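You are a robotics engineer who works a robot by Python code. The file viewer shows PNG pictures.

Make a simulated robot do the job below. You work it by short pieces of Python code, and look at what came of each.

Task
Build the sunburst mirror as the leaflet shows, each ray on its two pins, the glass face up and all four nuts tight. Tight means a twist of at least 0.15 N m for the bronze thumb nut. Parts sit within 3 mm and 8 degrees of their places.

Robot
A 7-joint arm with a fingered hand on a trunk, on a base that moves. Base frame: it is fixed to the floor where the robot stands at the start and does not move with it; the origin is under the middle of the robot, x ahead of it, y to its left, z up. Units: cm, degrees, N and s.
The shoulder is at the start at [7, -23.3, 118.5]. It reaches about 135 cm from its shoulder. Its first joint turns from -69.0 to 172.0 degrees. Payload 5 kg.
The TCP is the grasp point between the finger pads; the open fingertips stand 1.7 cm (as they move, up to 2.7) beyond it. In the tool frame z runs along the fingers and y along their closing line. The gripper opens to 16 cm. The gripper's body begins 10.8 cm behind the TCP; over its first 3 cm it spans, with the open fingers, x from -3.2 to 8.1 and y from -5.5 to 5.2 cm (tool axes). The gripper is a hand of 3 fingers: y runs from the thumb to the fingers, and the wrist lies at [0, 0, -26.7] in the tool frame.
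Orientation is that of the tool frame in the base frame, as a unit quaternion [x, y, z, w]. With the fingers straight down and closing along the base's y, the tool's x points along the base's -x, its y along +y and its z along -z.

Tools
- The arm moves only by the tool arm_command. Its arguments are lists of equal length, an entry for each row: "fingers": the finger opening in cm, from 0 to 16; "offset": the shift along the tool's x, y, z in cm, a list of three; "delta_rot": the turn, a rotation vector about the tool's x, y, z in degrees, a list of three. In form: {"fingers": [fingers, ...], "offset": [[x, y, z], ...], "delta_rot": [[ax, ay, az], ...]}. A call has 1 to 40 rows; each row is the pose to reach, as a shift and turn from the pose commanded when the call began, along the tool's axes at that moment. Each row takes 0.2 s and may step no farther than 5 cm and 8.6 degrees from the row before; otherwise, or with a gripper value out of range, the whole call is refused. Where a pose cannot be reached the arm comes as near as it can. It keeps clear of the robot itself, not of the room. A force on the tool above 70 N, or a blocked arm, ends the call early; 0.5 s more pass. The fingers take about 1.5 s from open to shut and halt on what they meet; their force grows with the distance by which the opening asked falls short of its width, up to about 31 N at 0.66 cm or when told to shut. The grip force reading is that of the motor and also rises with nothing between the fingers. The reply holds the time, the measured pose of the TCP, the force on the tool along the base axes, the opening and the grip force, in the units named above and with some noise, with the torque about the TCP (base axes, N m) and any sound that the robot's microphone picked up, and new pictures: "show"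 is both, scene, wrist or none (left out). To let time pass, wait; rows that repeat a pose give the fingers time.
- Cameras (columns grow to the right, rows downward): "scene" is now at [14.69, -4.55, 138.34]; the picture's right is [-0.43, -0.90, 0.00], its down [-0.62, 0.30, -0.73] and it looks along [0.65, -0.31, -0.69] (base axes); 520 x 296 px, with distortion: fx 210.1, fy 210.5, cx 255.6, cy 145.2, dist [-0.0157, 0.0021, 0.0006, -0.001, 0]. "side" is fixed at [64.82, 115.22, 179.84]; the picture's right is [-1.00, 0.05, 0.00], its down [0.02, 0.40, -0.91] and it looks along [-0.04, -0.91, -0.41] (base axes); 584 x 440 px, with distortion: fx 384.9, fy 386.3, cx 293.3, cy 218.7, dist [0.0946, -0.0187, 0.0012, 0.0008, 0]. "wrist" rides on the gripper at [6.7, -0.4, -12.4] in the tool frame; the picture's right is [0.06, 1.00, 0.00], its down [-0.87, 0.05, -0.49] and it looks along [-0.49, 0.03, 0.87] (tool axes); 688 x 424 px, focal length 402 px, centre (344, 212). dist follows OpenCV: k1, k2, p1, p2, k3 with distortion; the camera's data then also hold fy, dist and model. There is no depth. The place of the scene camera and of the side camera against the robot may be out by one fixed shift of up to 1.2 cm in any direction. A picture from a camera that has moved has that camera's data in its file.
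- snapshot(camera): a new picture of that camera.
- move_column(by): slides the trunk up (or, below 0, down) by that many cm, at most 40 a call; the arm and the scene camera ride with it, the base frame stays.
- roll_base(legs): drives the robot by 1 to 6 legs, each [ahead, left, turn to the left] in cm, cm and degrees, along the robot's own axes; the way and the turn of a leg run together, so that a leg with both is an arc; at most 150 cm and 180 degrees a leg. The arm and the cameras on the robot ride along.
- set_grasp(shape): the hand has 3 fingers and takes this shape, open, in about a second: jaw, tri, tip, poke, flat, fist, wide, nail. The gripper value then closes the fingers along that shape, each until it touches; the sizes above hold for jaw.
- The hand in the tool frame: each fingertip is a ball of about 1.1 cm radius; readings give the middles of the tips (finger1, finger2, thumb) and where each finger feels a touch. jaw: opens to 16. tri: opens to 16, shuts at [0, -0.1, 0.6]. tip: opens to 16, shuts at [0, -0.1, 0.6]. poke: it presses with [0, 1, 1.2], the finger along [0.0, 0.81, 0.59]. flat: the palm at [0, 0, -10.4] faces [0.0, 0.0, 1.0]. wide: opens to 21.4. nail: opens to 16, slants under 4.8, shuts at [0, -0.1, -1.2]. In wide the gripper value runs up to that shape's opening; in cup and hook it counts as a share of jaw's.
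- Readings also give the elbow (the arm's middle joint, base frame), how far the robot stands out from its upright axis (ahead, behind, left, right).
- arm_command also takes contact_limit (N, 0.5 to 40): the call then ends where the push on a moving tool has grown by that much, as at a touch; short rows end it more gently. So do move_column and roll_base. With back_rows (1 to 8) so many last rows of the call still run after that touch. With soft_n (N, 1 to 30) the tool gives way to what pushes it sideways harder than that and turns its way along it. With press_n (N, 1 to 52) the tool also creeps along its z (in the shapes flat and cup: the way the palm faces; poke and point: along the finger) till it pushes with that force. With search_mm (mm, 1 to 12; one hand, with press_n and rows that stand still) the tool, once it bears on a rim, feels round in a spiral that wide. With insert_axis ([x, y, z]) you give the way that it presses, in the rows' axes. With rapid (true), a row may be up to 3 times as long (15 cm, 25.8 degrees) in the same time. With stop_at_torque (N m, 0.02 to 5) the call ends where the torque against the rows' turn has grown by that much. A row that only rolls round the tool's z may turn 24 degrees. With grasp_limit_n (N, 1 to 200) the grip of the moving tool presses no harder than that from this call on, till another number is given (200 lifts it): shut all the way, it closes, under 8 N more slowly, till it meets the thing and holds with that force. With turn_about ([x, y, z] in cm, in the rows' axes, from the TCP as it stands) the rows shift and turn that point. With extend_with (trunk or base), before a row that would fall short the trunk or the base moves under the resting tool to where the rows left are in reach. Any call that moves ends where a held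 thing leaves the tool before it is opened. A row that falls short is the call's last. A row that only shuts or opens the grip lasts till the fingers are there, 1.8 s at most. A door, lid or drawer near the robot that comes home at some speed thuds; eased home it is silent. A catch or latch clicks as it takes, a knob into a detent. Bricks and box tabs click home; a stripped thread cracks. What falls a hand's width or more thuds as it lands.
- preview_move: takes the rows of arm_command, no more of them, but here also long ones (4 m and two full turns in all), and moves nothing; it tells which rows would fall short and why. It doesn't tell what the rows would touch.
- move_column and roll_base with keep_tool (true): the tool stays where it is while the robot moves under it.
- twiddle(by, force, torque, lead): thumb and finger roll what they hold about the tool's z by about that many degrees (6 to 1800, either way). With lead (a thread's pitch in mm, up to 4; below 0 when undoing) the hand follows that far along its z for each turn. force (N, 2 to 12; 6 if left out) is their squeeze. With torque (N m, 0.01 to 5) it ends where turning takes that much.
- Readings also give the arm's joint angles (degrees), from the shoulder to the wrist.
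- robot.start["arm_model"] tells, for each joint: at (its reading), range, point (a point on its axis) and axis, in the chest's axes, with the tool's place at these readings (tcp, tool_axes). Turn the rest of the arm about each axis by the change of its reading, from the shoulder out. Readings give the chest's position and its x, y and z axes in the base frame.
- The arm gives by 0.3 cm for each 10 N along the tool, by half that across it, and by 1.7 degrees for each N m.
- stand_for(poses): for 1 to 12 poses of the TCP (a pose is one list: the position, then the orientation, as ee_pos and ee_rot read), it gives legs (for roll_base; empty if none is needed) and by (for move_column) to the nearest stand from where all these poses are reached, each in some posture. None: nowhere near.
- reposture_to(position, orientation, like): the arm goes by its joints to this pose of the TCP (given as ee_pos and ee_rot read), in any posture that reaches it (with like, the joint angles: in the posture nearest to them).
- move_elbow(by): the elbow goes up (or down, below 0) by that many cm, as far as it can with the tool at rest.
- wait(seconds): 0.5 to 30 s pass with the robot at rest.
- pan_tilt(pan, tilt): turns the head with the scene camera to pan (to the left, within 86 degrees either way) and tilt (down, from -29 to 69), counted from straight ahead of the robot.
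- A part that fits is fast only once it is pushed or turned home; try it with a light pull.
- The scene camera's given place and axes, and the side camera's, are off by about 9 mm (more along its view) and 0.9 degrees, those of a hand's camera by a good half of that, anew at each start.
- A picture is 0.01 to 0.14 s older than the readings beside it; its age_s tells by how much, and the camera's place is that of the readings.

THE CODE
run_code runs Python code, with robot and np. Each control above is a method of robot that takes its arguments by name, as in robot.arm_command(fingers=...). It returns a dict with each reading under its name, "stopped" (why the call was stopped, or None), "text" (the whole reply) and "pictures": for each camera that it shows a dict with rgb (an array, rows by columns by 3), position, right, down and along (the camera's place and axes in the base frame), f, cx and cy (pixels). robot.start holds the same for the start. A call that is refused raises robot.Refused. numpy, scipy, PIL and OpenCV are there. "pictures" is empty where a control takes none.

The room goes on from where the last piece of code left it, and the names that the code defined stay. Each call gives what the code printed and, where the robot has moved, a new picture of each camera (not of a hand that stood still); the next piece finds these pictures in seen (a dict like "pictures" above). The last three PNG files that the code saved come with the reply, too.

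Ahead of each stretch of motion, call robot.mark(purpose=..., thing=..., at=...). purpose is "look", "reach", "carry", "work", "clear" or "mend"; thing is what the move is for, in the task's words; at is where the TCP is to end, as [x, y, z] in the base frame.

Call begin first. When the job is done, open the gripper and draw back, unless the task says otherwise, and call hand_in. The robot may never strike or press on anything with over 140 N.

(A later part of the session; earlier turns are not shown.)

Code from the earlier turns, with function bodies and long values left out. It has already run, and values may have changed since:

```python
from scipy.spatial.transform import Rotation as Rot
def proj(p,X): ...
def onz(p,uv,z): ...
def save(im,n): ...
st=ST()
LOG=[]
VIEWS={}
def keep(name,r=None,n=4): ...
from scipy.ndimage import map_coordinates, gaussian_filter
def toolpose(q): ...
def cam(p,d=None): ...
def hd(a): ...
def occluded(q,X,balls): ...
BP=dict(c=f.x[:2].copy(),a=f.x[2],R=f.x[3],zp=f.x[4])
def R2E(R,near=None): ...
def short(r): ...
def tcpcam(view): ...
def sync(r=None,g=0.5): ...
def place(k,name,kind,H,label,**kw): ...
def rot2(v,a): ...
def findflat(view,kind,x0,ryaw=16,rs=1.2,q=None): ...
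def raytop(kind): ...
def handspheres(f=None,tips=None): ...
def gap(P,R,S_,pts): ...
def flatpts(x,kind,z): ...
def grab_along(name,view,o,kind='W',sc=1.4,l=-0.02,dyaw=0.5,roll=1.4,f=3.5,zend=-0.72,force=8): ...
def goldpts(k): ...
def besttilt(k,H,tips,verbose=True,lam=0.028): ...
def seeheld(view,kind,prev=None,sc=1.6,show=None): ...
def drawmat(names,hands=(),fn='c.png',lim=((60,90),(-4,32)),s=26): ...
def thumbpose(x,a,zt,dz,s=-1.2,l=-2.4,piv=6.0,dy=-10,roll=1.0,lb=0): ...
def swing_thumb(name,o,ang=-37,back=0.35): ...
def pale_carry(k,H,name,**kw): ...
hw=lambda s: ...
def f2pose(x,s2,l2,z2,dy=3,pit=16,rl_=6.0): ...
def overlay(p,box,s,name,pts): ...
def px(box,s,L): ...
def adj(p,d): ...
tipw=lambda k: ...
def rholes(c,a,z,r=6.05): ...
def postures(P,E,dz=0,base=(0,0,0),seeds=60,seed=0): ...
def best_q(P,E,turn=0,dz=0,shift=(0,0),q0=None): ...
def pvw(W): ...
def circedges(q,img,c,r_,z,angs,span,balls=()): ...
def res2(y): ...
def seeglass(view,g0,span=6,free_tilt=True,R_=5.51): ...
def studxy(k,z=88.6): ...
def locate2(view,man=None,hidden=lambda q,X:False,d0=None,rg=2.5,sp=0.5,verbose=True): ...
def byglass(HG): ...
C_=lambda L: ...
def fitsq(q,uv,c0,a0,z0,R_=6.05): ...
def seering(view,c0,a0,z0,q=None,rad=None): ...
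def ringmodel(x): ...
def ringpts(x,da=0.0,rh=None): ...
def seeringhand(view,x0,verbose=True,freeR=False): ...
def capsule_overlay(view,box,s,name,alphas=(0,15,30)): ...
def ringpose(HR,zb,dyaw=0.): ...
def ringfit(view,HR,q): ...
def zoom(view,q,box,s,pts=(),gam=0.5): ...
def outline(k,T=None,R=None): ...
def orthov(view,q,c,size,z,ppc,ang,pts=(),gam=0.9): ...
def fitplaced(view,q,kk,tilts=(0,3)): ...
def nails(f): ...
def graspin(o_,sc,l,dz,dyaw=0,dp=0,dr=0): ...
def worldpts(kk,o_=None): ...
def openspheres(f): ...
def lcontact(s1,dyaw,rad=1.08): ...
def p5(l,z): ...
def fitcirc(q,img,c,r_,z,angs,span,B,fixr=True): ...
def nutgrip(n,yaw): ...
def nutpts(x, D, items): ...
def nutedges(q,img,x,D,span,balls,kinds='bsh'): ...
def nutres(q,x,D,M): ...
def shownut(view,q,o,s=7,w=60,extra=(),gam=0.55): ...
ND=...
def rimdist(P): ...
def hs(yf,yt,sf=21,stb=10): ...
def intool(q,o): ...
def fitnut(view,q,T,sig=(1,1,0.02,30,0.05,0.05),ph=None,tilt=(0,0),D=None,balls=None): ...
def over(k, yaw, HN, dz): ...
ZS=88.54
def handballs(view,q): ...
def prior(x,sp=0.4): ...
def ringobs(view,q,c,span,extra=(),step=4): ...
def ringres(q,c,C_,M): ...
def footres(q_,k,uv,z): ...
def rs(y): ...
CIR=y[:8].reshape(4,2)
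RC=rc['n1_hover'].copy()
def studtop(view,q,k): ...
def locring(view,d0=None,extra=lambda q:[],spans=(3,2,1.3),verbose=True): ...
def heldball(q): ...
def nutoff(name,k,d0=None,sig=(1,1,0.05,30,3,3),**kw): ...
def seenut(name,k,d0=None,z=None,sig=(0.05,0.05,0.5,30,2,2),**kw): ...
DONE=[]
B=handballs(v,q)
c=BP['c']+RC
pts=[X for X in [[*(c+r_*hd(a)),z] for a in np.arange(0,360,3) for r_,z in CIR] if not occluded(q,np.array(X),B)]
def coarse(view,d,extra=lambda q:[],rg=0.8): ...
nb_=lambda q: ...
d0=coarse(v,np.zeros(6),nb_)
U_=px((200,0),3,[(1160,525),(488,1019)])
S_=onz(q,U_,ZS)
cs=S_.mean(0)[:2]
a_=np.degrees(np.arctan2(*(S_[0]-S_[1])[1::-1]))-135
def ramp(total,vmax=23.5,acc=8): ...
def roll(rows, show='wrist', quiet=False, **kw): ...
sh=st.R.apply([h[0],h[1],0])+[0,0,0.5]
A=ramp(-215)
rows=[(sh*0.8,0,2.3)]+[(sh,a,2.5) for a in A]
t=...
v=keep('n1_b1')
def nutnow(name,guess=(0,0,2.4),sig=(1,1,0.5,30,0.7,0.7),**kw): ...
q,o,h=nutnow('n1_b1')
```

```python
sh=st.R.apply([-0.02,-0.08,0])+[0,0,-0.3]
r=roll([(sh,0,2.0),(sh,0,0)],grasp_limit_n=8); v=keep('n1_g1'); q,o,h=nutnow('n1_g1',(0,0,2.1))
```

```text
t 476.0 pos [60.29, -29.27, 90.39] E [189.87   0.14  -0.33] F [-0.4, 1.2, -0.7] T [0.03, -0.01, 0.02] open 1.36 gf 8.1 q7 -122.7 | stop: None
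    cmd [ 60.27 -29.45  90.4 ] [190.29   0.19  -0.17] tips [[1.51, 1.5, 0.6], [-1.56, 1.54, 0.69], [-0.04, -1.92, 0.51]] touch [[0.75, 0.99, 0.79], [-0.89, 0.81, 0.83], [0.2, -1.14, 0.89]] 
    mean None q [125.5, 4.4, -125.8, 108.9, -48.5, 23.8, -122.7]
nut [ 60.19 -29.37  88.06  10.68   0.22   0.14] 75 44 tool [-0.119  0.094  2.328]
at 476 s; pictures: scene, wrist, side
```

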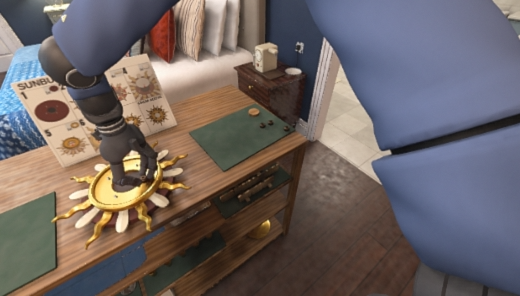

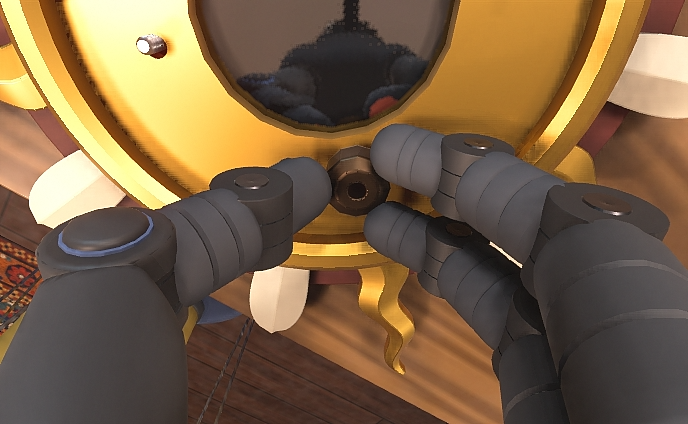

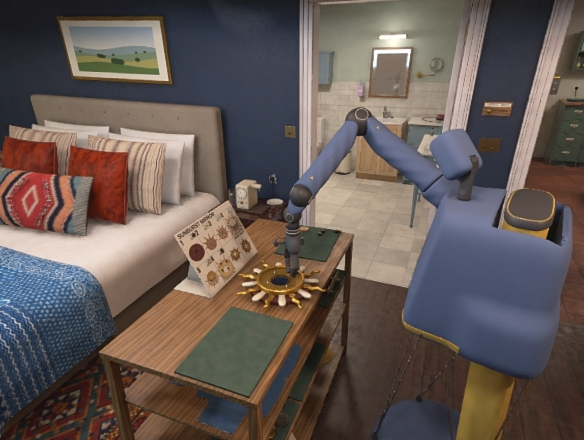

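```python
Z3=np.zeros(3)
r=roll([(Z3,a,0) for a in ramp(250,20,7)],stop_at_torque=0.1); v=keep('n1_s1'); q,o,h=nutnow('n1_s1',(0,0.05,2.25)); save(shownut(v,q,o,6,75,gam=0.7),'a.png')
```

```text
t 479.4 pos [60.2, -29.42, 90.62] E [-60.51   0.06   0.1 ] F [-3.5, 0.9, 5.5] T [0.01, 0.04, -0.04] open 1.22 gf 5.0 q7 121.0 | stop: None
    cmd [ 60.27 -29.45  90.4 ] [-59.71   0.09   0.24] tips [[1.56, 1.36, 0.68], [-1.51, 1.37, 0.67], [-0.03, -1.84, 0.44]] touch [[0.92, 0.81, 1.09], [-1.0, 0.85, 1.11], [0.07, -1.1, 1.09]] 
    mean None q [111.7, 11.0, -107.8, 106.9, -71.0, 16.2, 121.0]
nut [ 60.26 -29.45  88.21  31.04  -0.72   0.32] 60 42 tool [-0.057  0.038  2.407]
at 479 s; pictures: scene, wrist, side, a.png
```

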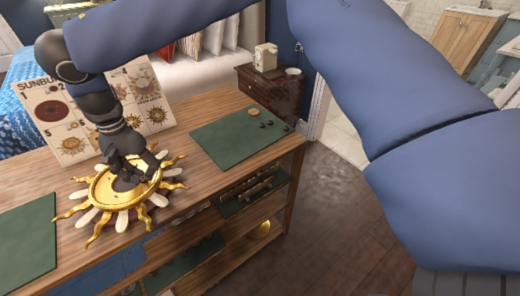

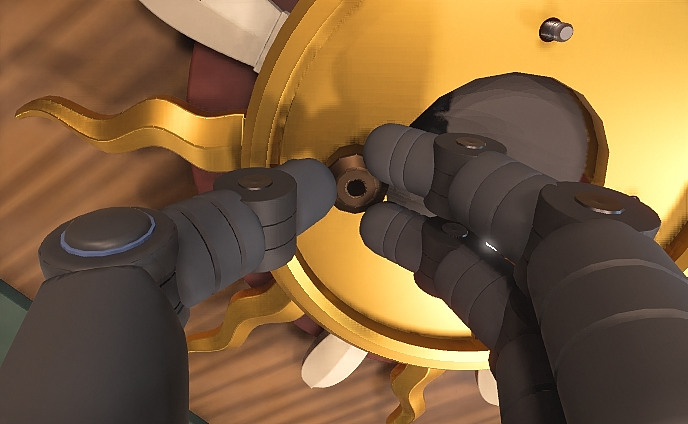

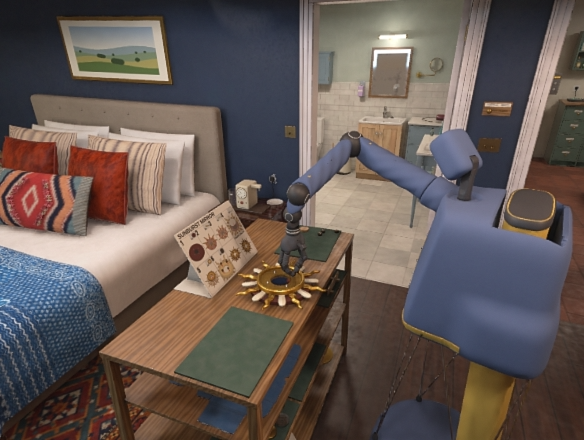

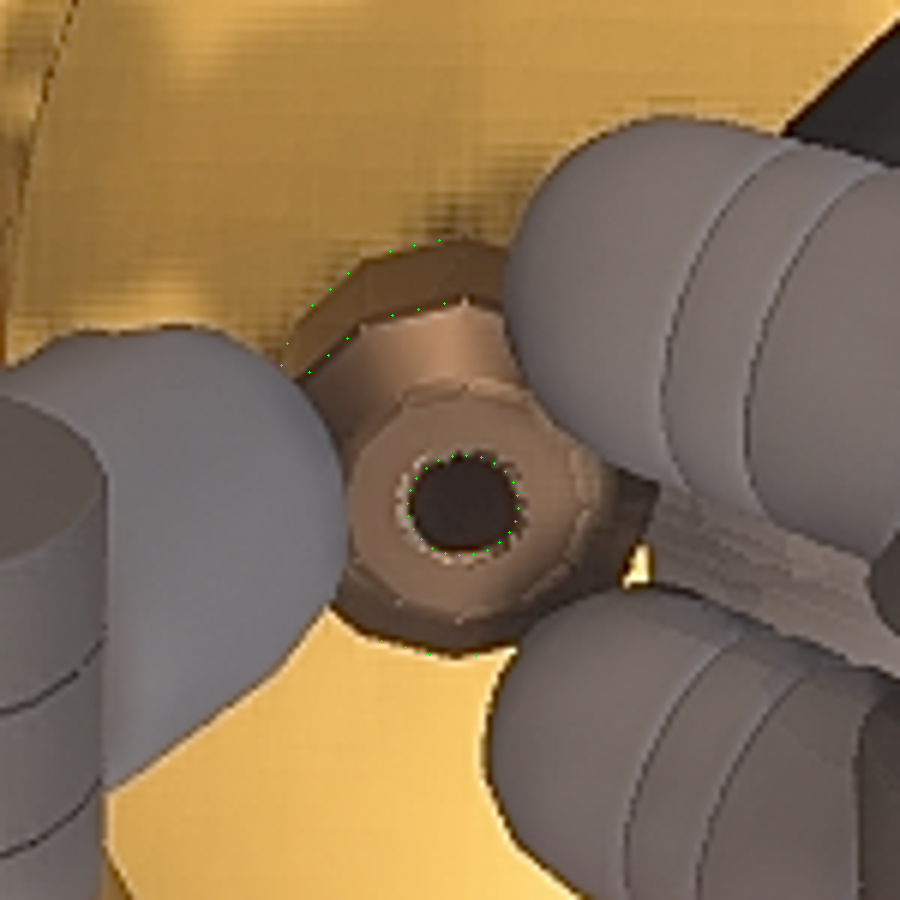

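```python
def back(yaw,zup,fo=2.3,sh=(0,0),show='wrist',quiet=False):
    s=np.array([*sh,zup-st.p[2]]); A=ramp(-(yaw-st.e[0]),23.5,9)
    return roll([(s,0,fo)]+[(s,a,fo) for a in A],show=show,quiet=quiet)
def grip(z,sh=(0,0),g=8,show=None,quiet=False):
    s=np.array([*sh,z-st.p[2]]); return roll([(s,0,1.8),(s,0,0)],grasp_limit_n=g,show=show,quiet=quiet)
def turn(by,tq=0.1,vmax=23.5,acc=9,**kw): return roll([(Z3,a,0) for a in ramp(by,vmax,acc)],stop_at_torque=tq,**kw)
r=back(222,90.65); v=keep('n1_b2'); q,o,h=nutnow('n1_b2')
sh=st.R.apply([h[0]+0.02,h[1]-0.03,0])[:2]; print(sh)
r=grip(90.25,sh)
r=turn(315); v=keep('n1_s2'); q,o,h=nutnow('n1_s2',(0,0.05,2.35))
```

```text
t 483.0 pos [60.29, -29.33, 90.57] E [221.84   0.32   0.12] F [0.6, -0.2, -0.7] T [-0.02, -0.03, -0.01] open 2.34 gf 0.1 q7 -151.5 | stop: None
    cmd [ 60.27 -29.45  90.65] [222.     0.25  -0.04] tips [[1.46, 2.21, 0.52], [-1.52, 2.11, 0.62], [-0.02, -2.44, 0.55]] touch None 
    mean None q [130.6, 0.9, -132.5, 109.6, -39.1, 25.9, -151.5]
nut [ 60.2  -29.35  87.94  31.84   0.07  -0.4 ] 99 72 tool [-0.093 -0.048  2.625]
[-0.107  0.009]
t 484.5 pos [60.29, -29.34, 90.27] E [221.84   0.4   -0.09] F [0.8, -0.4, 1.4] T [-0.01, 0.02, -0.03] open 1.3 gf 5.7 q7 -151.5 | stop: None
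    cmd [ 60.16 -29.44  90.25] [222.     0.25  -0.04] tips [[1.5, 1.34, 0.59], [-1.5, 1.42, 0.66], [-0.01, -2.11, 0.45]] touch [[0.89, 0.86, 0.9], [-0.78, 0.81, 0.82], [0.01, -1.26, 0.8]] 
    mean None q [130.3, 0.8, -132.6, 109.6, -39.0, 25.7, -151.5]
t 488.2 pos [60.22, -29.41, 90.38] E [-93.4   -0.07   0.25] F [0.6, 2.6, 5.7] T [0.01, -0.02, 0.05] open 1.2 gf 4.9 q7 154.2 | stop: None
    cmd [ 60.16 -29.44  90.25] [-93.     0.21   0.15] tips [[1.49, 1.19, 0.61], [-1.46, 1.37, 0.66], [-0.07, -1.89, 0.41]] touch [[0.95, 0.73, 0.93], [-1.06, 0.76, 1.01], [0.09, -1.07, 1.01]] 
    mean None q [111.3, 11.1, -107.3, 107.1, -71.4, 15.6, 154.2]
nut [ 60.25 -29.6   87.84  26.25  -0.01   1.34] 57 40 tool [-0.185  0.029  2.536]
at 488 s; pictures: scene, wrist, side
```

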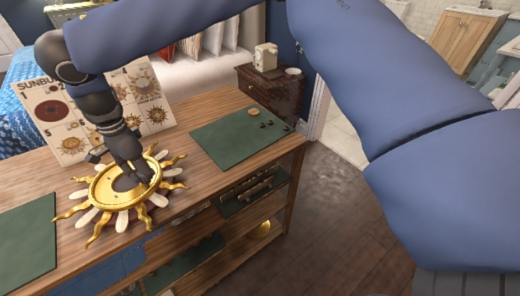

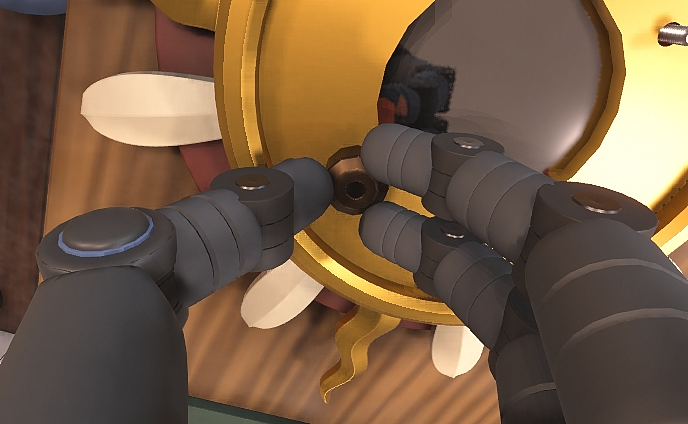

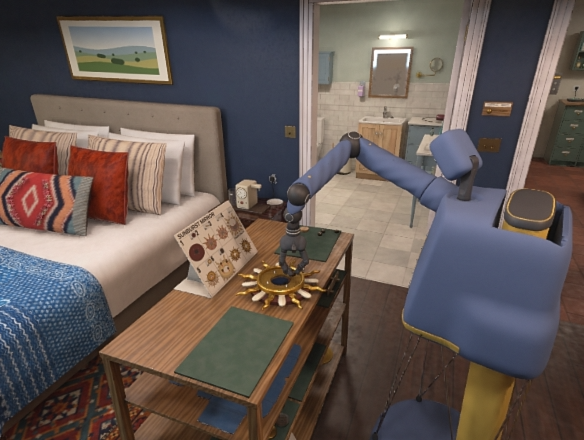

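```python
def topz(r): 
    T=[t for t in (r.get('touch') or []) if t is not None]; return r['ee_pos'][2]-np.mean([t[2] for t in T]) if T else np.nan
def cycle(name,zg,by=315,yaw=222,zup=None,tq=0.1):
    back(yaw,zg+0.42 if zup is None else zup); keep(name+'b'); q,o,h=nutnow(name+'b',(0,0,2.6)); ph=o['x'][3]
    sh=st.R.apply([h[0]+0.04,h[1]-0.03,0])[:2]*0.7
    r=grip(zg,sh); print('  top edge %.2f'%topz(r)); y0=st.e[0]
    r=turn(by,tq); keep(name+'s'); q,o,h=nutnow(name+'s',(0,0.05,2.35)); print('  top edge %.2f'%topz(r),'turned %.0f'%(y0-st.e[0]),'slip mod 30: %.1f'%((o['x'][3]-ph+(y0-st.e[0])+15)%30-15)); return r
r=cycle('n1_3',90.12)
```

```text
t 492.3 pos [60.2, -29.41, 90.42] E [221.58   0.21   0.08] F [0.1, -0.6, -0.1] T [0.0, -0.02, -0.01] open 2.46 gf 0.0 q7 -150.7 | stop: None
    cmd [ 60.16 -29.44  90.54] [222.     0.25  -0.04] tips [[1.49, 2.21, 0.64], [-1.49, 2.24, 0.59], [0.03, -2.29, 0.33]] touch None 
    mean None q [131.1, 0.2, -133.4, 109.7, -37.7, 26.1, -150.7]
nut [ 60.25 -29.5   88.02   1.29   0.22   0.16] 104 72 tool [-0.031  0.092  2.398]
t 493.5 pos [60.32, -29.57, 90.07] E [221.47   0.21   0.08] F [0.9, -1.1, -0.3] T [-0.01, 0.01, -0.01] open 1.68 gf 5.3 q7 -150.7 | stop: None
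    cmd [ 60.2  -29.47  90.12] [222.     0.25  -0.04] tips [[1.51, 1.7, 0.64], [-1.51, 1.38, 0.73], [0.05, -2.21, 0.51]] touch [None, [-0.92, 0.68, 0.65], None] 
    mean None q [130.8, 0.2, -133.6, 109.7, -37.7, 25.8, -150.7]
  top edge 89.42
t 497.2 pos [60.27, -29.45, 90.3] E [-93.4    0.01   0.32] F [1.5, 1.5, 2.9] T [0.01, -0.07, 0.01] open 1.47 gf 7.8 q7 154.5 | stop: None
    cmd [ 60.2  -29.47  90.12] [-93.     0.21   0.15] tips [[1.53, 1.22, 0.51], [-1.47, 1.3, 0.61], [0.0, -2.07, 0.42]] touch [[0.84, 0.78, 0.83], [-0.97, 0.72, 0.84], [0.07, -1.15, 0.82]] 
    mean None q [112.5, 10.7, -109.2, 107.3, -69.2, 16.3, 154.5]
nut [ 60.27 -29.54  88.01  10.97   0.06   1.03] 64 42 tool [-0.093 -0.007  2.288]
  top edge 89.47 turned 315 slip mod 30: -5.3
at 497 s; pictures: scene, wrist, side
```

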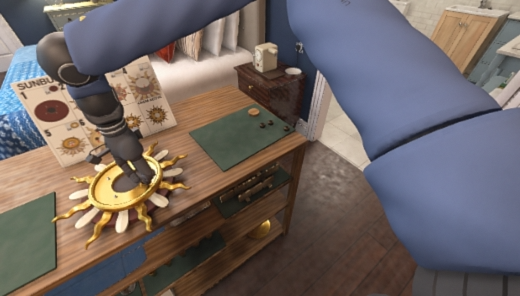

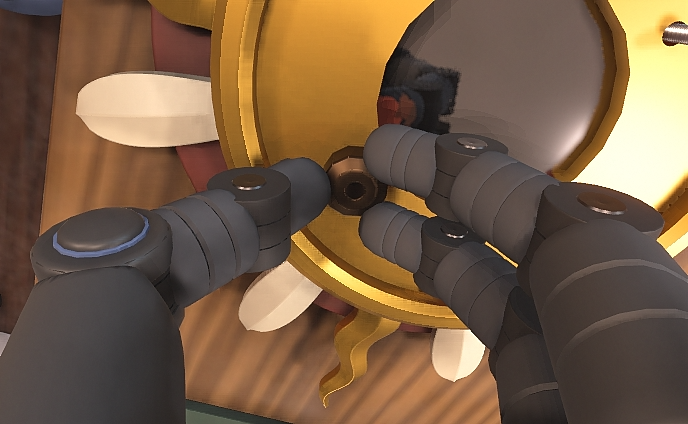

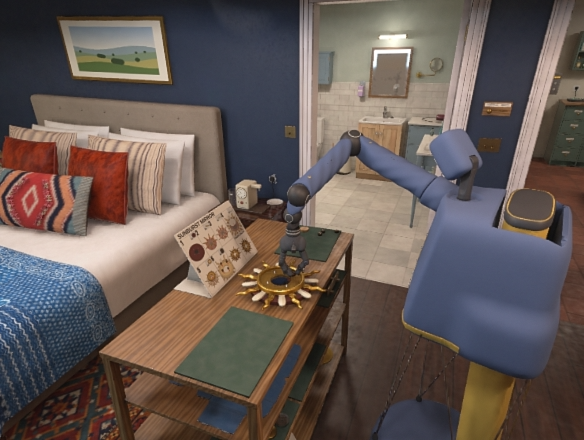

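```python
ims=[]
for k in('n1_b1','n1_b2','n1_3b','n1_s2','n1_3s','n1_s1'):
    v=VIEWS[k]; d0=coarse(v,np.zeros(6),nb_,rg=0.56); d,q=locring(v,d0,nb_)
    im=zoom(v,q,(0,0,688,424),1,pts=[studxy(s,ZS) for s in(2,6,14)],gam=1); ims.append(im)
save(np.vstack([np.hstack(ims[i:i+2]) for i in(0,2,4)]),'a.png')
```

```text
locring [-0.03 -0.08 -0.    0.22 -0.04 -0.01] 119 med 0.14 inl 106
locring [-0.07 -0.14  0.02  0.26  0.04  0.15] 101 med 0.19 inl 87
locring [ 0.07 -0.06  0.02  0.22  0.18  0.04] 97 med 0.17 inl 85
locring [ 0.09 -0.07  0.05  0.23  0.17  0.02] 93 med 0.17 inl 82
locring [ 0.21 -0.02  0.04  0.23  0.12 -0.16] 93 med 0.22 inl 81
locring [ 0.18  0.    0.03  0.27  0.07 -0.1 ] 111 med 0.18 inl 89
at 497 s; pictures: a.png
```

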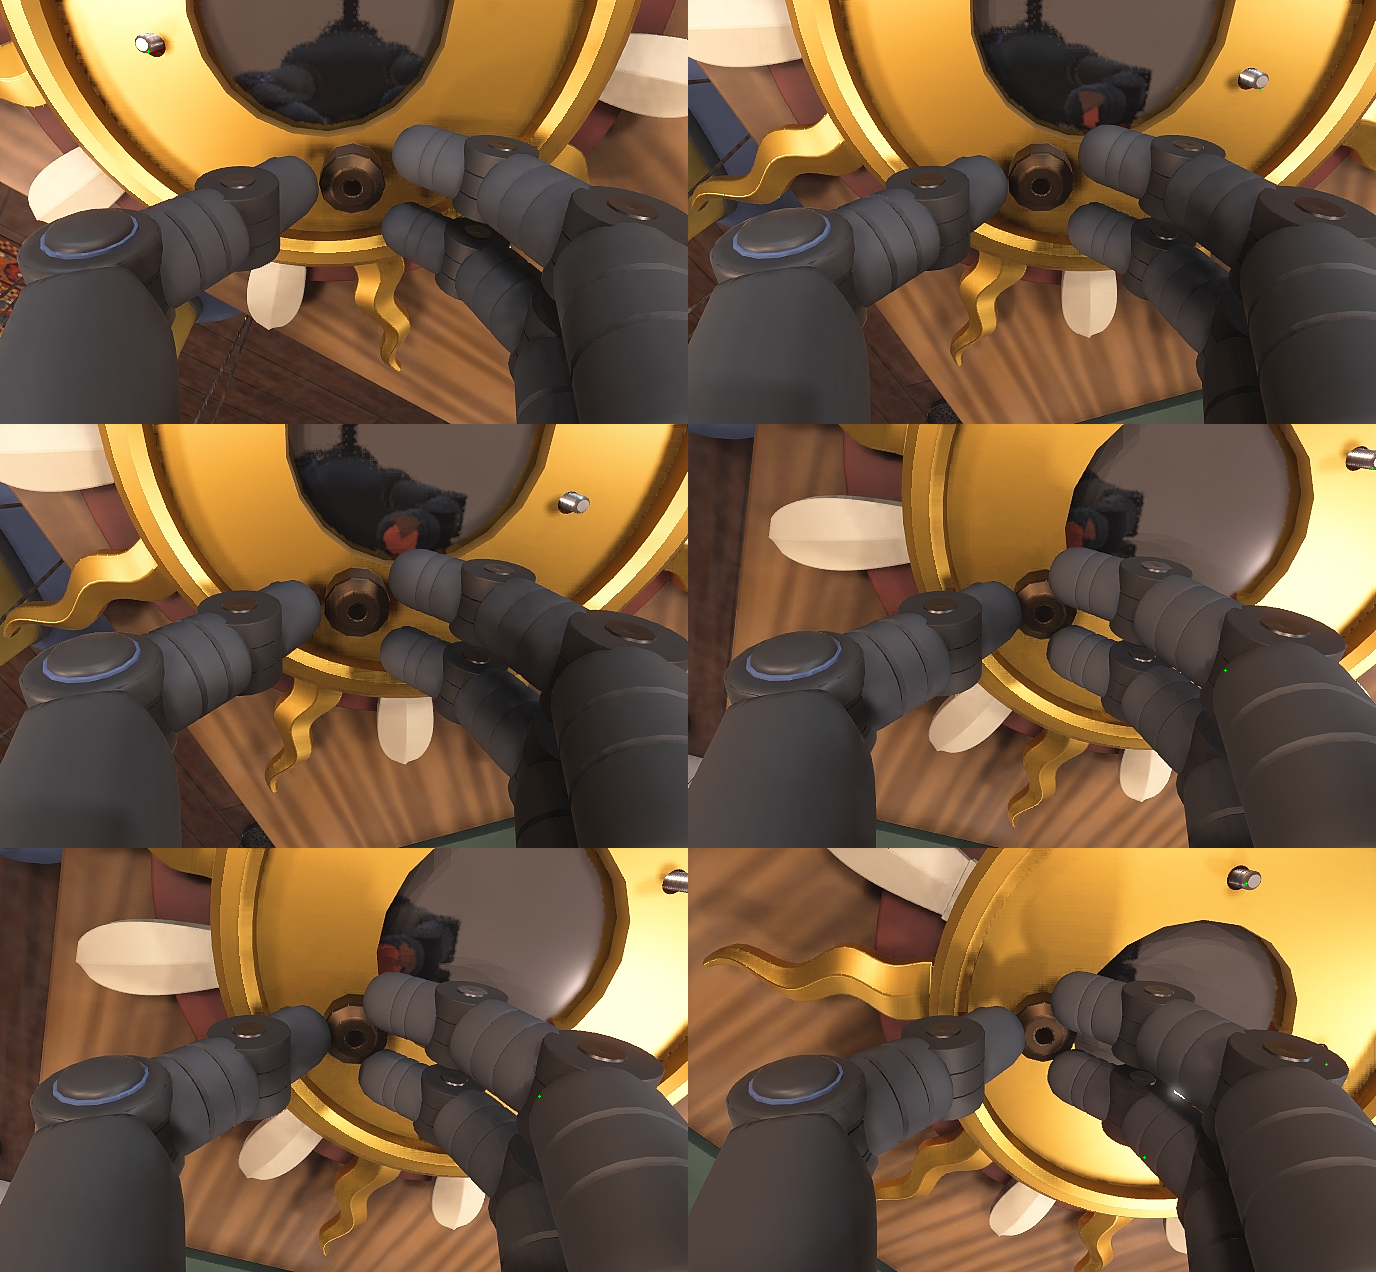

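```python
def studtop(view,q,k,rg=7,X=None):
    g=view['rgb'].astype(float); lum=gaussian_filter(g[...,2],0.4); X=studxy(k,ZS) if X is None else X; ang=np.radians(np.arange(0,360,20)); ring=np.c_[np.cos(ang),np.sin(ang),0*ang]
    a=proj(q,np.r_[X+ring*0.15,X+ring[::3]*0.07]); b=proj(q,X+ring*0.255-[0,0,0.06]); best=np.zeros(2)
    for rg_,st_ in((rg,0.5),(0.6,0.1)):
        sx,sy=np.meshgrid(np.arange(-rg_,rg_+.01,st_),np.arange(-rg_,rg_+.01,st_)); sh=np.c_[sx.ravel(),sy.ravel()]+best
        def smp(P): P=P[None]+sh[:,None]; return map_coordinates(lum,[P[...,1],P[...,0]],order=1,mode='nearest')
        A=smp(a);Bv=smp(b); s=np.abs(A.mean(1)[:,None]-Bv).clip(0,50).mean(1)*(A.mean(1)>Bv.mean(1))-A.std(1); i=np.argmax(s); best=sh[i]
    return proj(q,X)[0]+best,s[i]
ims=[]
for k,s in(('n1_t1',6),('n1_t1',14),('n1_b1',6),('n1_s1',6),('n1_b2',14),('n1_s2',2),('n1_3b',14),('n1_3s',2)):
    v=VIEWS[k]; q=cam(v,v['d']); u,sc=studtop(v,q,s,9); S_=onz(q,[u],ZS)[0]
    o=fitnut(v,q,[60.55,-29.35,88.1],sig=(1,1,0.4,30,0.5,0.5),balls=handballs(v,q)); x=o['x']
    top=x[:3]+[0,0,ND[2]]; ray=(top-q['position']); ray/=-ray[2]
    print(k,s,'stud dev',(S_-studxy(s,ZS))[:2].round(2),round(sc),'nut',x[:4].round(2),'at z=88.0:',(x[:2]+ray[:2]*(x[2]-88.0)).round(3),'ray',ray[:2].round(2))
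    ui=u.astype(int); bx=(min(ui[0]-16,656),max(ui[1]-16,0)); ims.append(zoom(v,q,(bx[0],bx[1],bx[0]+32,bx[1]+32),8,pts=[S_],gam=1))
save(np.vstack([np.hstack(ims[:4]),np.hstack(ims[4:])]),'a.png')
```

```text
n1_t1 6 stud dev [0.18 0.11] 39 nut [ 60.63 -29.37  88.15  11.55] at z=88.0: [ 60.702 -29.384] ray [ 0.49 -0.12]
n1_t1 14 stud dev [0.24 0.14] 37 nut [ 60.63 -29.37  88.15  11.55] at z=88.0: [ 60.702 -29.384] ray [ 0.49 -0.12]
n1_b1 6 stud dev [0.19 0.21] 48 nut [ 60.49 -29.27  88.24  10.46] at z=88.0: [ 60.378 -29.306] ray [-0.47 -0.13]
n1_s1 6 stud dev [0.17 0.19] 47 nut [ 60.55 -29.34  88.05   1.94] at z=88.0: [ 60.569 -29.359] ray [ 0.29 -0.39]
n1_b2 14 stud dev [0.22 0.24] 43 nut [ 60.49 -29.32  88.09  31.21] at z=88.0: [ 60.467 -29.353] ray [-0.31 -0.35]
n1_s2 2 stud dev [-0.24 -0.17] 15 nut [ 60.52 -29.38  87.91  26.65] at z=88.0: [ 60.516 -29.337] ray [ 0.03 -0.49]
n1_3b 14 stud dev [0.2  0.22] 42 nut [ 60.49 -29.3   88.05   1.82] at z=88.0: [ 60.474 -29.315] ray [-0.31 -0.36]
n1_3s 2 stud dev [ 0.26 -0.25] 13 nut [ 60.52 -29.37  87.84  10.81] at z=88.0: [ 60.511 -29.291] ray [ 0.03 -0.49]
at 497 s; pictures: a.png
```

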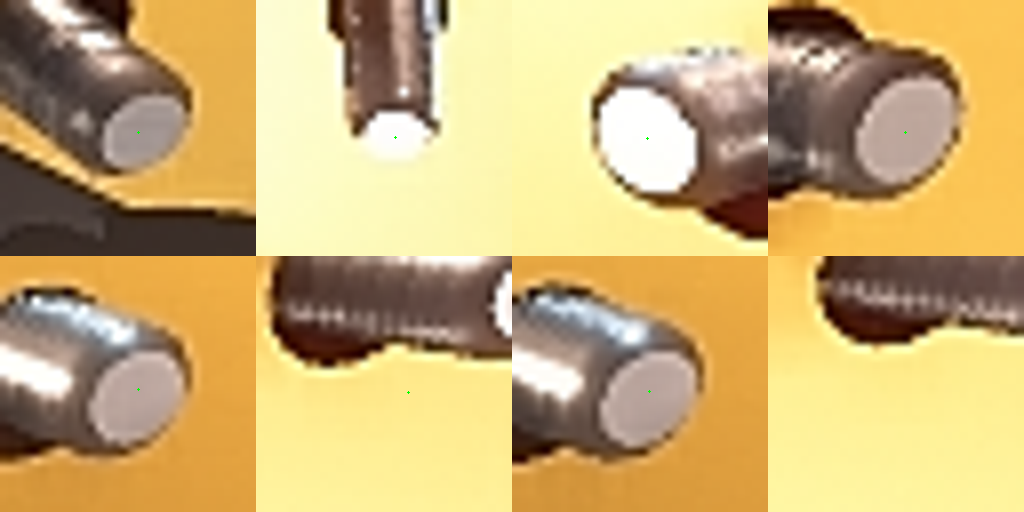

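```python
def nutz(name,k=10,axis=None,verbose=True):
    v=VIEWS[name]; nb=lambda q:[(studxy(k_,88.7),1.7) for k_ in DONE+[k]]; d0=coarse(v,np.zeros(6),nb,rg=0.56); d,q=locring(v,d0,nb,verbose=False)
    axis=AX[k] if axis is None else axis; o=fitnut(v,q,[*axis,88.0],sig=(1,1,0.4,30,0.5,0.5),balls=handballs(v,q)); x=o['x']
    ray=(x[:3]+[0,0,ND[2]]-q['position']); ray=ray[:2]/-ray[2]; z=x[2]+(x[:2]-axis)@ray/(ray@ray)
    dev={}
    for s in(2,6,10,14):
        if s==k or s in DONE: continue
        X=studxy(s,ZS)+[*SOFF,0]; u=proj(q,X)[0]
        if 14<u[0]<674 and 14<u[1]<410 and not occluded(q,X,handballs(v,q)):
            u,sc=studtop(v,q,s,9,X)
            if sc>25: dev[s]=(onz(q,[u],ZS)[0]-studxy(s,ZS))[:2].round(2)
    print('  ',name,'d',d.round(2),'gap by ray %.2f by size %.2f'%(z-CIR[0,1],x[2]-CIR[0,1]),'nut xy',x[:2].round(2),'studs',dev); return z-CIR[0,1]
AX={10:np.array([60.52,-29.29])}; SOFF=np.array([0.19,0.19])
r=cycle('n1_4',90.1); nutz('n1_4b'); nutz('n1_4s')
if not r['stopped']:
    r=cycle('n1_5',90.0); nutz('n1_5b'); nutz('n1_5s')
```

```text
t 501.3 pos [60.05, -29.52, 90.55] E [221.58   0.51  -0.05] F [0.8, -0.4, 0.0] T [0.0, 0.0, 0.0] open 2.27 gf 0.1 q7 -149.6 | stop: None
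    cmd [ 60.2  -29.47  90.52] [222.     0.25  -0.04] tips [[1.53, 2.24, 0.54], [-1.55, 2.25, 0.57], [-0.03, -2.3, 0.46]] touch None 
    mean None q [132.8, -1.0, -135.8, 110.0, -34.1, 26.7, -149.6]
nut [ 60.12 -29.46  87.89  10.09   0.3   -0.11] 97 69 tool [0.07  0.003 2.659]
t 502.5 pos [60.16, -29.43, 90.14] E [221.47   0.51  -0.05] F [1.4, -0.9, -0.5] T [-0.02, -0.02, 0.01] open 1.53 gf 5.8 q7 -149.4 | stop: None
    cmd [ 60.24 -29.41  90.1 ] [222.     0.25  -0.04] tips [[1.5, 1.68, 0.55], [-1.53, 1.29, 0.67], [0.0, -2.14, 0.36]] touch [[0.81, 1.14, 0.68], [-0.88, 0.71, 0.71], [0.1, -1.06, 0.68]] 
    mean None q [132.5, -1.1, -135.8, 110.1, -34.1, 26.3, -149.4]
  top edge 89.45
t 506.2 pos [60.25, -29.39, 90.12] E [-93.56  -0.08   0.08] F [-1.2, -0.9, 3.5] T [-0.01, 0.02, 0.01] open 1.32 gf 5.6 q7 154.6 | stop: None
    cmd [ 60.24 -29.41  90.1 ] [-93.     0.21   0.15] tips [[1.52, 1.31, 0.66], [-1.49, 1.34, 0.56], [-0.02, -1.87, 0.39]] touch [[0.88, 0.8, 0.85], [-1.03, 0.75, 1.02], [0.12, -1.15, 0.92]] 
    mean None q [112.2, 10.6, -109.0, 107.0, -69.7, 16.3, 154.6]
nut [ 60.24 -29.45  87.8   -4.15   0.06   0.43] 53 41 tool [-0.057 -0.008  2.316]
  top edge 89.19 turned 315 slip mod 30: 0.8
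   n1_4b d [-0.07 -0.01  0.02  0.35  0.15 -0.02] gap by ray 0.35 by size 0.19 nut xy [ 60.47 -29.34] studs {14: array([0.21, 0.23])}
   n1_4s d [ 0.14 -0.01  0.03  0.25  0.08  0.04] gap by ray 0.27 by size 0.20 nut xy [ 60.51 -29.33] studs {}
t 510.2 pos [60.3, -29.36, 90.55] E [221.58   0.32   0.12] F [-0.4, 0.4, 0.3] T [0.04, 0.01, -0.01] open 2.26 gf 0.0 q7 -149.7 | stop: None
    cmd [ 60.24 -29.41  90.42] [222.     0.25  -0.04] tips [[1.55, 2.13, 0.59], [-1.44, 2.17, 0.58], [0.02, -2.4, 0.55]] touch None 
    mean None q [132.5, -1.0, -135.3, 109.8, -34.8, 26.7, -149.7]
nut [ 60.23 -29.47  87.86  -3.83   0.09  -0.  ] 100 71 tool [-0.138  0.026  2.69 ]
t 511.6 pos [60.23, -29.51, 90.01] E [221.69   0.36   0.02] F [0.4, 0.7, 0.6] T [0.0, 0.01, 0.0] open 1.32 gf 6.1 q7 -149.9 | stop: None
    cmd [ 60.19 -29.45  90.  ] [222.     0.25  -0.04] tips [[1.47, 1.46, 0.62], [-1.46, 1.25, 0.59], [0.06, -2.07, 0.51]] touch [[0.8, 1.02, 0.81], [-0.98, 0.56, 0.75], [0.1, -1.21, 0.8]] 
    mean None q [132.2, -1.0, -135.5, 109.9, -34.7, 26.3, -149.9]
  top edge 89.22
t 515.4 pos [60.27, -29.08, 90.28] E [-93.56   0.26   0.4 ] F [1.0, 4.6, 5.7] T [0.09, 0.01, 0.0] open 1.29 gf 5.0 q7 154.2 | stop: None
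    cmd [ 60.19 -29.45  90.  ] [-93.     0.21   0.15] tips [[1.46, 0.76, 0.42], [-1.5, 1.44, 0.59], [-0.08, -1.94, 0.4]] touch [[0.93, 0.53, 1.25], [-1.04, 0.96, 1.06], [-0.23, -1.22, 1.09]] 
    mean None q [110.8, 11.1, -107.2, 107.0, -71.4, 15.3, 154.2]
nut [ 60.24 -29.38  87.68  29.24   0.13   0.11] 42 29 tool [-0.312 -0.03   2.598]
  top edge 89.15 turned 315 slip mod 30: -11.9
   n1_5b d [-0.05  0.03  0.02  0.24  0.17 -0.07] gap by ray 0.24 by size 0.14 nut xy [ 60.46 -29.3 ] studs {14: array([0.21, 0.25])}
   n1_5s d [ 0.03  0.02  0.02  0.25 -0.02 -0.06] gap by ray 0.16 by size -0.02 nut xy [ 60.49 -29.38] studs {}
at 515 s; pictures: scene, wrist, side
```

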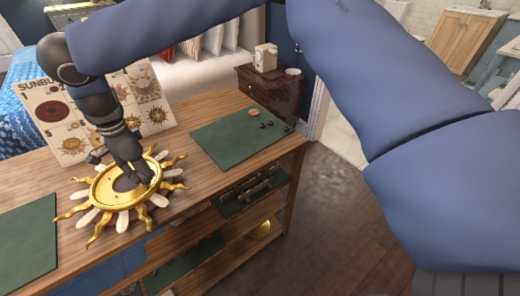

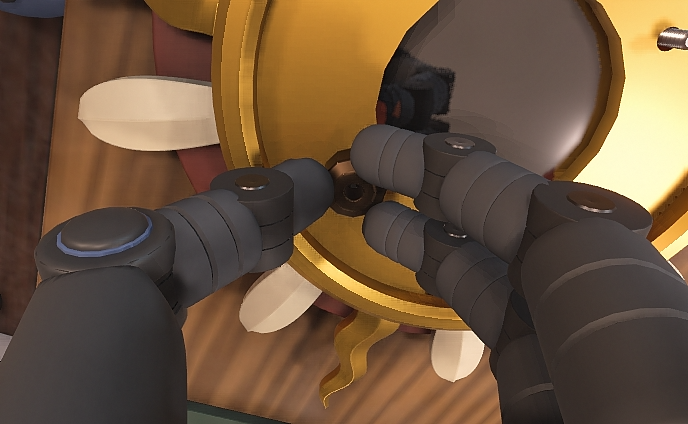

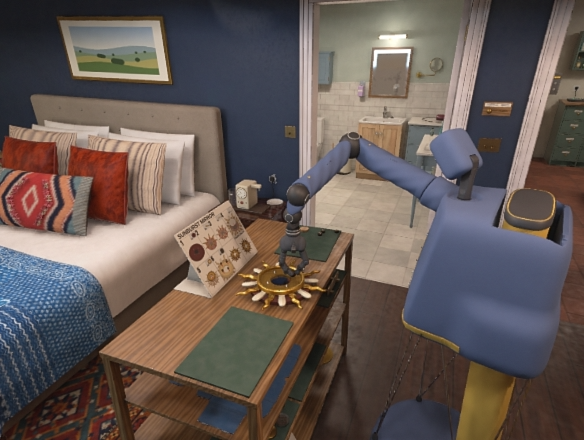

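```python
r=cycle('n1_6',89.88,by=132,yaw=30,zup=90.4,tq=0.08); nutz('n1_6b'); nutz('n1_6s')
```

```text
t 517.5 pos [60.16, -29.53, 90.4] E [29.66 -0.25  0.05] F [0.8, -0.1, 0.0] T [-0.02, -0.01, -0.04] open 2.17 gf 0.1 q7 34.7 | stop: None
    cmd [ 60.19 -29.45  90.4 ] [30.   -0.24  0.09] tips [[1.45, 2.13, 0.57], [-1.55, 2.23, 0.71], [0.01, -2.28, 0.42]] touch None 
    mean None q [120.3, 7.6, -118.9, 108.4, -57.7, 20.9, 34.7]
nut [ 60.39 -29.55  87.92  28.46   0.19  -1.09] 87 65 tool [-0.176 -0.134  2.484]
t 518.6 pos [60.15, -29.44, 89.82] E [29.43 -0.22 -0.06] F [-1.0, 0.5, 0.5] T [0.04, 0.0, -0.01] open 1.44 gf 6.6 q7 34.7 | stop: None
    cmd [ 60.33 -29.5   89.88] [30.   -0.24  0.09] tips [[1.42, 1.37, 0.75], [-1.46, 1.49, 0.6], [0.01, -2.28, 0.42]] touch [[1.02, 0.58, 0.73], [-0.81, 0.89, 0.68], [-0.15, -1.21, 0.74]] 
    mean None q [119.9, 7.4, -119.1, 108.2, -57.6, 20.5, 34.7]
  top edge 89.10
t 520.7 pos [60.34, -29.23, 89.86] E [-102.5     0.43    0.2 ] F [-0.4, 5.4, -0.1] T [0.09, 0.0, 0.12] open 1.05 gf 8.6 q7 162.8 | stop: None
    cmd [ 60.33 -29.5   89.88] [-102.      0.23    0.12] tips [[1.45, 0.7, 0.49], [-1.51, 1.65, 0.68], [-0.03, -2.02, 0.38]] touch [[0.69, 0.76, 0.96], [-1.1, 1.08, 0.7], [-0.3, -1.06, 0.7]] 
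    mean None q [109.9, 11.3, -106.4, 106.8, -72.2, 14.8, 162.8]
nut [ 60.33 -29.65  87.62  -8.55   0.04   0.14] 47 30 tool [-0.431  0.077  2.235]
  top edge 89.07 turned 132 slip mod 30: 5.0
   n1_6b d [-0.12  0.32  0.04  0.24  0.33  0.02] gap by ray 0.31 by size 0.24 nut xy [ 60.54 -29.25] studs {2: array([0.17, 0.23]), 6: array([0.14, 0.21])}
   n1_6s d [0.06 0.03 0.04 0.16 0.23 0.02] gap by ray 0.22 by size 0.02 nut xy [ 60.5  -29.39] studs {}
at 521 s; pictures: scene, wrist, side
```

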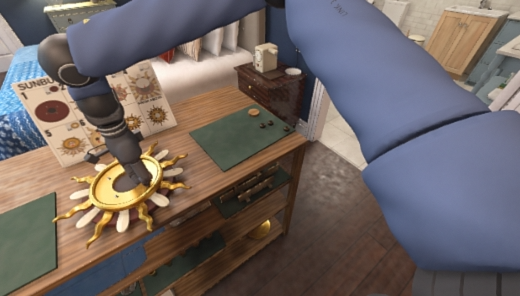

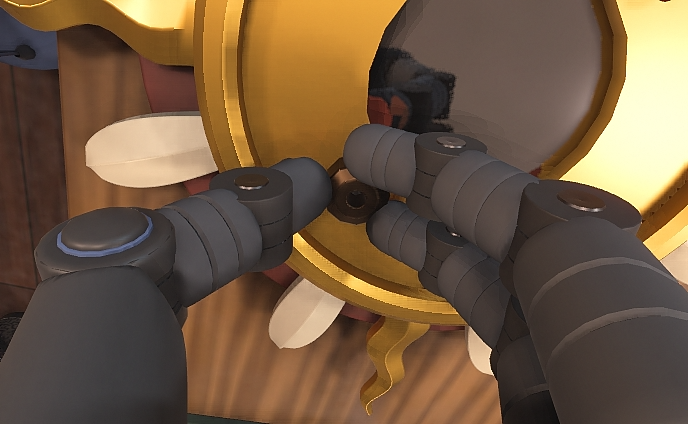

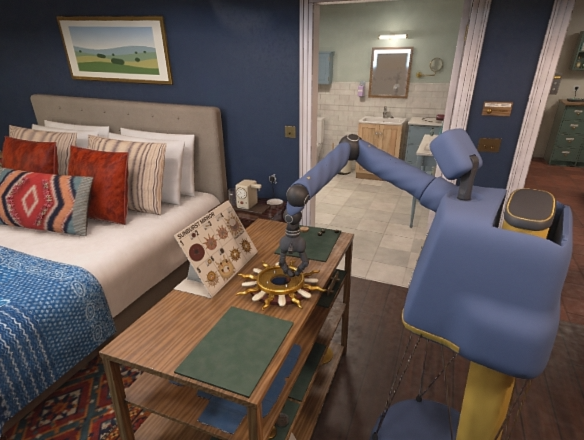

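```python
r=back(26,90.3,fo=2.4); keep('n1_7b'); q,o,h=nutnow('n1_7b',(0,0,2.5)); nutz('n1_7b'); save(shownut(VIEWS['n1_7b'],q,o,7,60,gam=0.6),'a.png')
```

```text
t 523.1 pos [60.21, -29.41, 90.4] E [25.77 -0.09 -0.14] F [0.0, -0.2, 0.3] T [-0.01, -0.02, -0.01] open 2.43 gf 0.1 q7 38.5 | stop: None
    cmd [ 60.33 -29.5   90.3 ] [26.   -0.23  0.11] tips [[1.48, 2.21, 0.6], [-1.49, 2.23, 0.61], [-0.01, -2.38, 0.56]] touch None 
    mean None q [120.0, 7.7, -118.4, 108.2, -58.4, 20.7, 38.5]
nut [ 60.38 -29.62  88.01  21.56   0.03  -0.36] 92 64 tool [-0.057 -0.255  2.388]
   n1_7b d [ 0.01  0.24  0.05  0.21  0.32 -0.05] gap by ray 0.28 by size 0.29 nut xy [ 60.52 -29.29] studs {2: array([0.16, 0.26])}
at 523 s; pictures: scene, wrist, side, a.png
```

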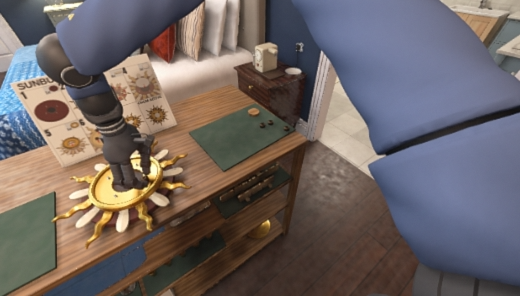

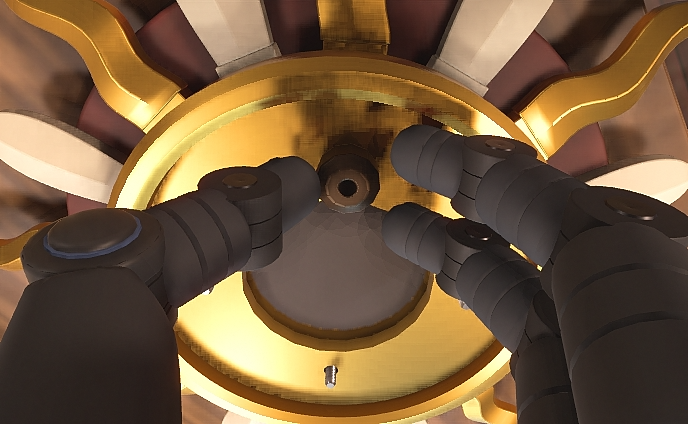

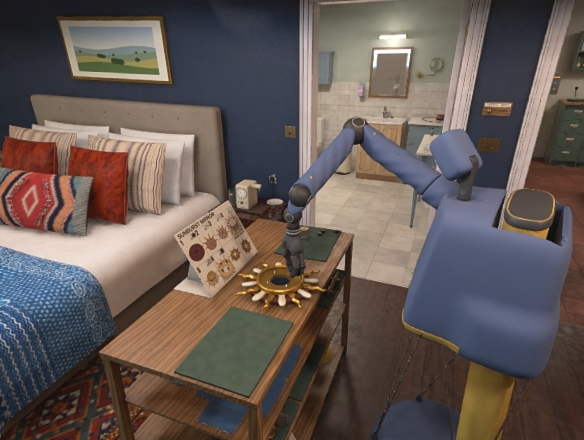

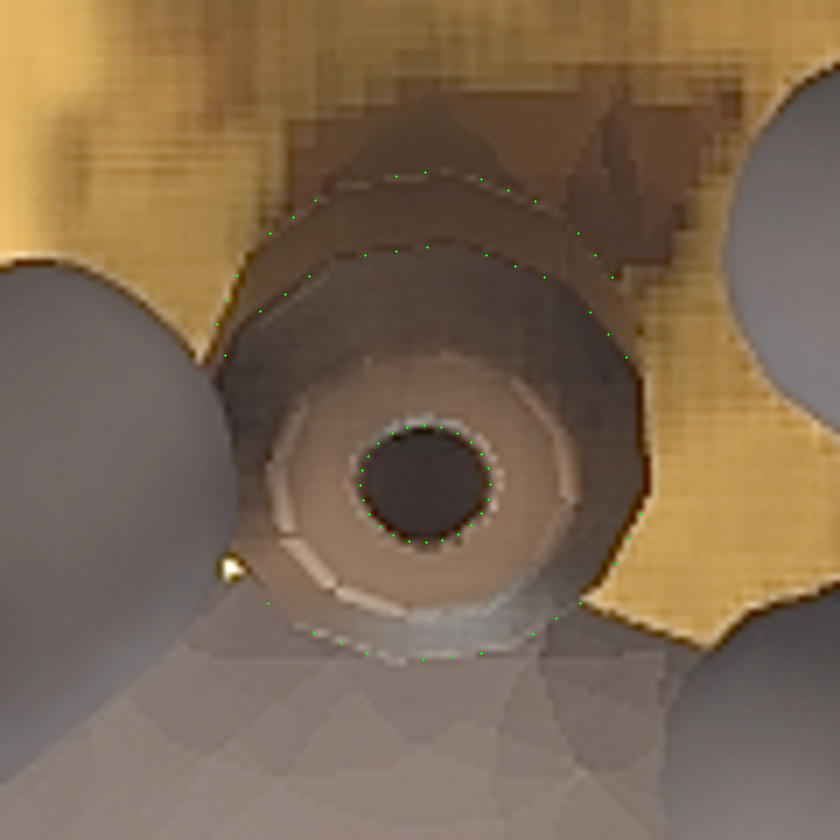

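```python
sh=st.R.apply([-0.05,-0.4,0]); s1=sh+[0,0,-0.15]; s2=sh+[0,0,89.62-st.p[2]]
r=roll([(s1,0,2.4),(s2,0,2.4),(s2,0,0)],grasp_limit_n=18); keep('n1_7g'); q,o,h=nutnow('n1_7g',(0,0.1,1.8))
r=roll([(Z3,a,0) for a in (3,7,10,10,10,10)],stop_at_torque=0.25); keep('n1_7s'); q,o,h=nutnow('n1_7s',(0,0.1,1.8))
```

```text
t 524.9 pos [60.59, -29.64, 89.68] E [25.77 -0.14  0.09] F [1.3, 2.5, 2.1] T [-0.09, 0.03, 0.02] open 1.34 gf 0.0 q7 37.9 | stop: None
    cmd [ 60.55 -29.84  89.62] [26.   -0.23  0.11] tips [[1.43, 1.66, 0.69], [-1.55, 1.4, 0.73], [0.03, -2.28, 0.55]] touch None 
    mean None q [119.4, 7.6, -118.8, 107.7, -58.2, 20.4, 37.9]
nut [ 60.55 -29.57  87.87  28.11  -0.05  -1.13] 73 51 tool [0.009 0.075 1.811]
t 526.6 pos [60.57, -29.83, 89.78] E [15.74 -0.57 -0.08] F [2.2, -3.2, 2.0] T [0.05, -0.12, 0.06] open 0.75 gf 18.0 q7 47.3 | stop: None
    cmd [ 60.55 -29.84  89.62] [16.   -0.21  0.15] tips [[1.47, 1.22, 0.63], [-1.5, 0.03, 0.19], [-0.03, -1.38, 0.26]] touch [[1.19, 0.92, 0.82], [-1.0, 0.08, 1.06], [0.04, -0.9, 0.49]] 
    mean [2.52, -3.03, 1.97] q [118.3, 8.4, -117.4, 107.8, -59.7, 19.4, 47.3]
nut [ 60.34 -29.64  88.01  19.91   0.09  -0.14] 38 26 tool [0.184 0.249 1.769]
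at 527 s; pictures: scene, wrist, side
```

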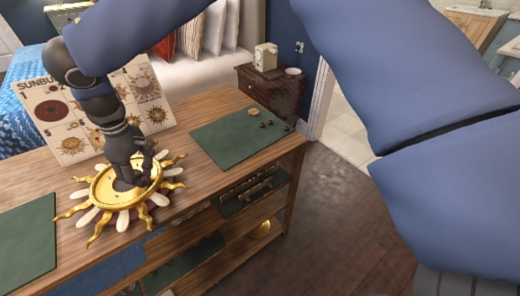

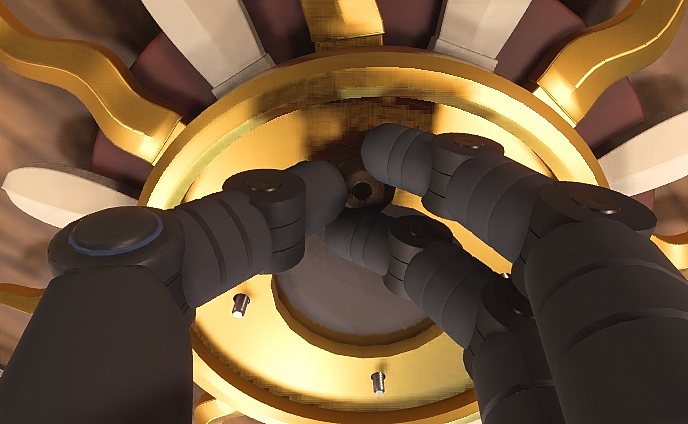

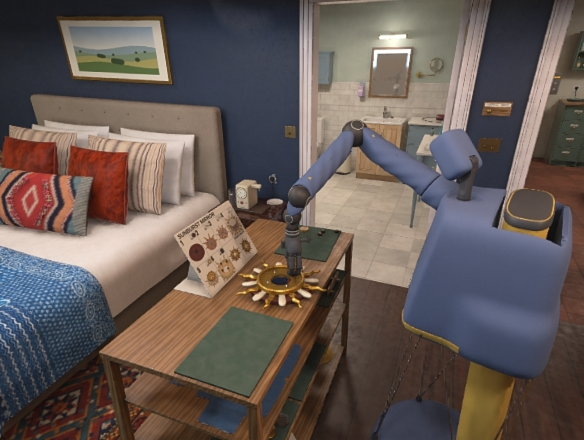

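```python
r=roll([(Z3,0,2.4)],show=None,grasp_limit_n=10)
s=np.array([0,0,89.85-st.p[2]]); r=roll([(s,-6,2.4),(s,-12,2.4)]); keep('n1_8b'); q,o,h=nutnow('n1_8b',(0,0.1,2.0)); nutz('n1_8b'); save(shownut(VIEWS['n1_8b'],q,o,7,60,gam=0.6),'a.png')
```

```text
t 529.0 pos [60.62, -30.05, 89.66] E [15.87 -0.58  0.03] F [-0.1, 0.5, 0.3] T [0.01, -0.01, 0.03] open 2.58 gf 0.2 q7 47.1 | stop: None
    cmd [ 60.55 -29.84  89.62] [16.   -0.21  0.15] tips [[1.52, 2.2, 0.61], [-1.48, 2.42, 0.66], [-0.03, -2.37, 0.34]] touch None 
    mean [1.72, -0.1, 1.34] q [118.3, 8.7, -117.4, 107.9, -59.5, 19.2, 47.1]
t 529.9 pos [60.49, -29.88, 89.86] E [27.91  0.08  0.14] F [-0.8, 0.0, -0.9] T [0.01, -0.01, 0.0] open 2.49 gf 0.2 q7 35.3 | stop: None
    cmd [ 60.55 -29.84  89.85] [28.   -0.24  0.1 ] tips [[1.52, 2.2, 0.61], [-1.51, 2.35, 0.59], [-0.03, -2.37, 0.34]] touch None 
    mean None q [119.1, 7.9, -118.4, 107.5, -58.8, 20.6, 35.3]
nut [ 60.28 -29.74  88.04  -8.54   0.16  -1.15] 97 69 tool [0.117 0.222 1.823]
   n1_8b d [ 0.15  0.17  0.04  0.28  0.42 -0.08] gap by ray 0.29 by size 0.30 nut xy [ 60.51 -29.28] studs {2: array([0.17, 0.22])}
at 530 s; pictures: scene, wrist, side, a.png
```

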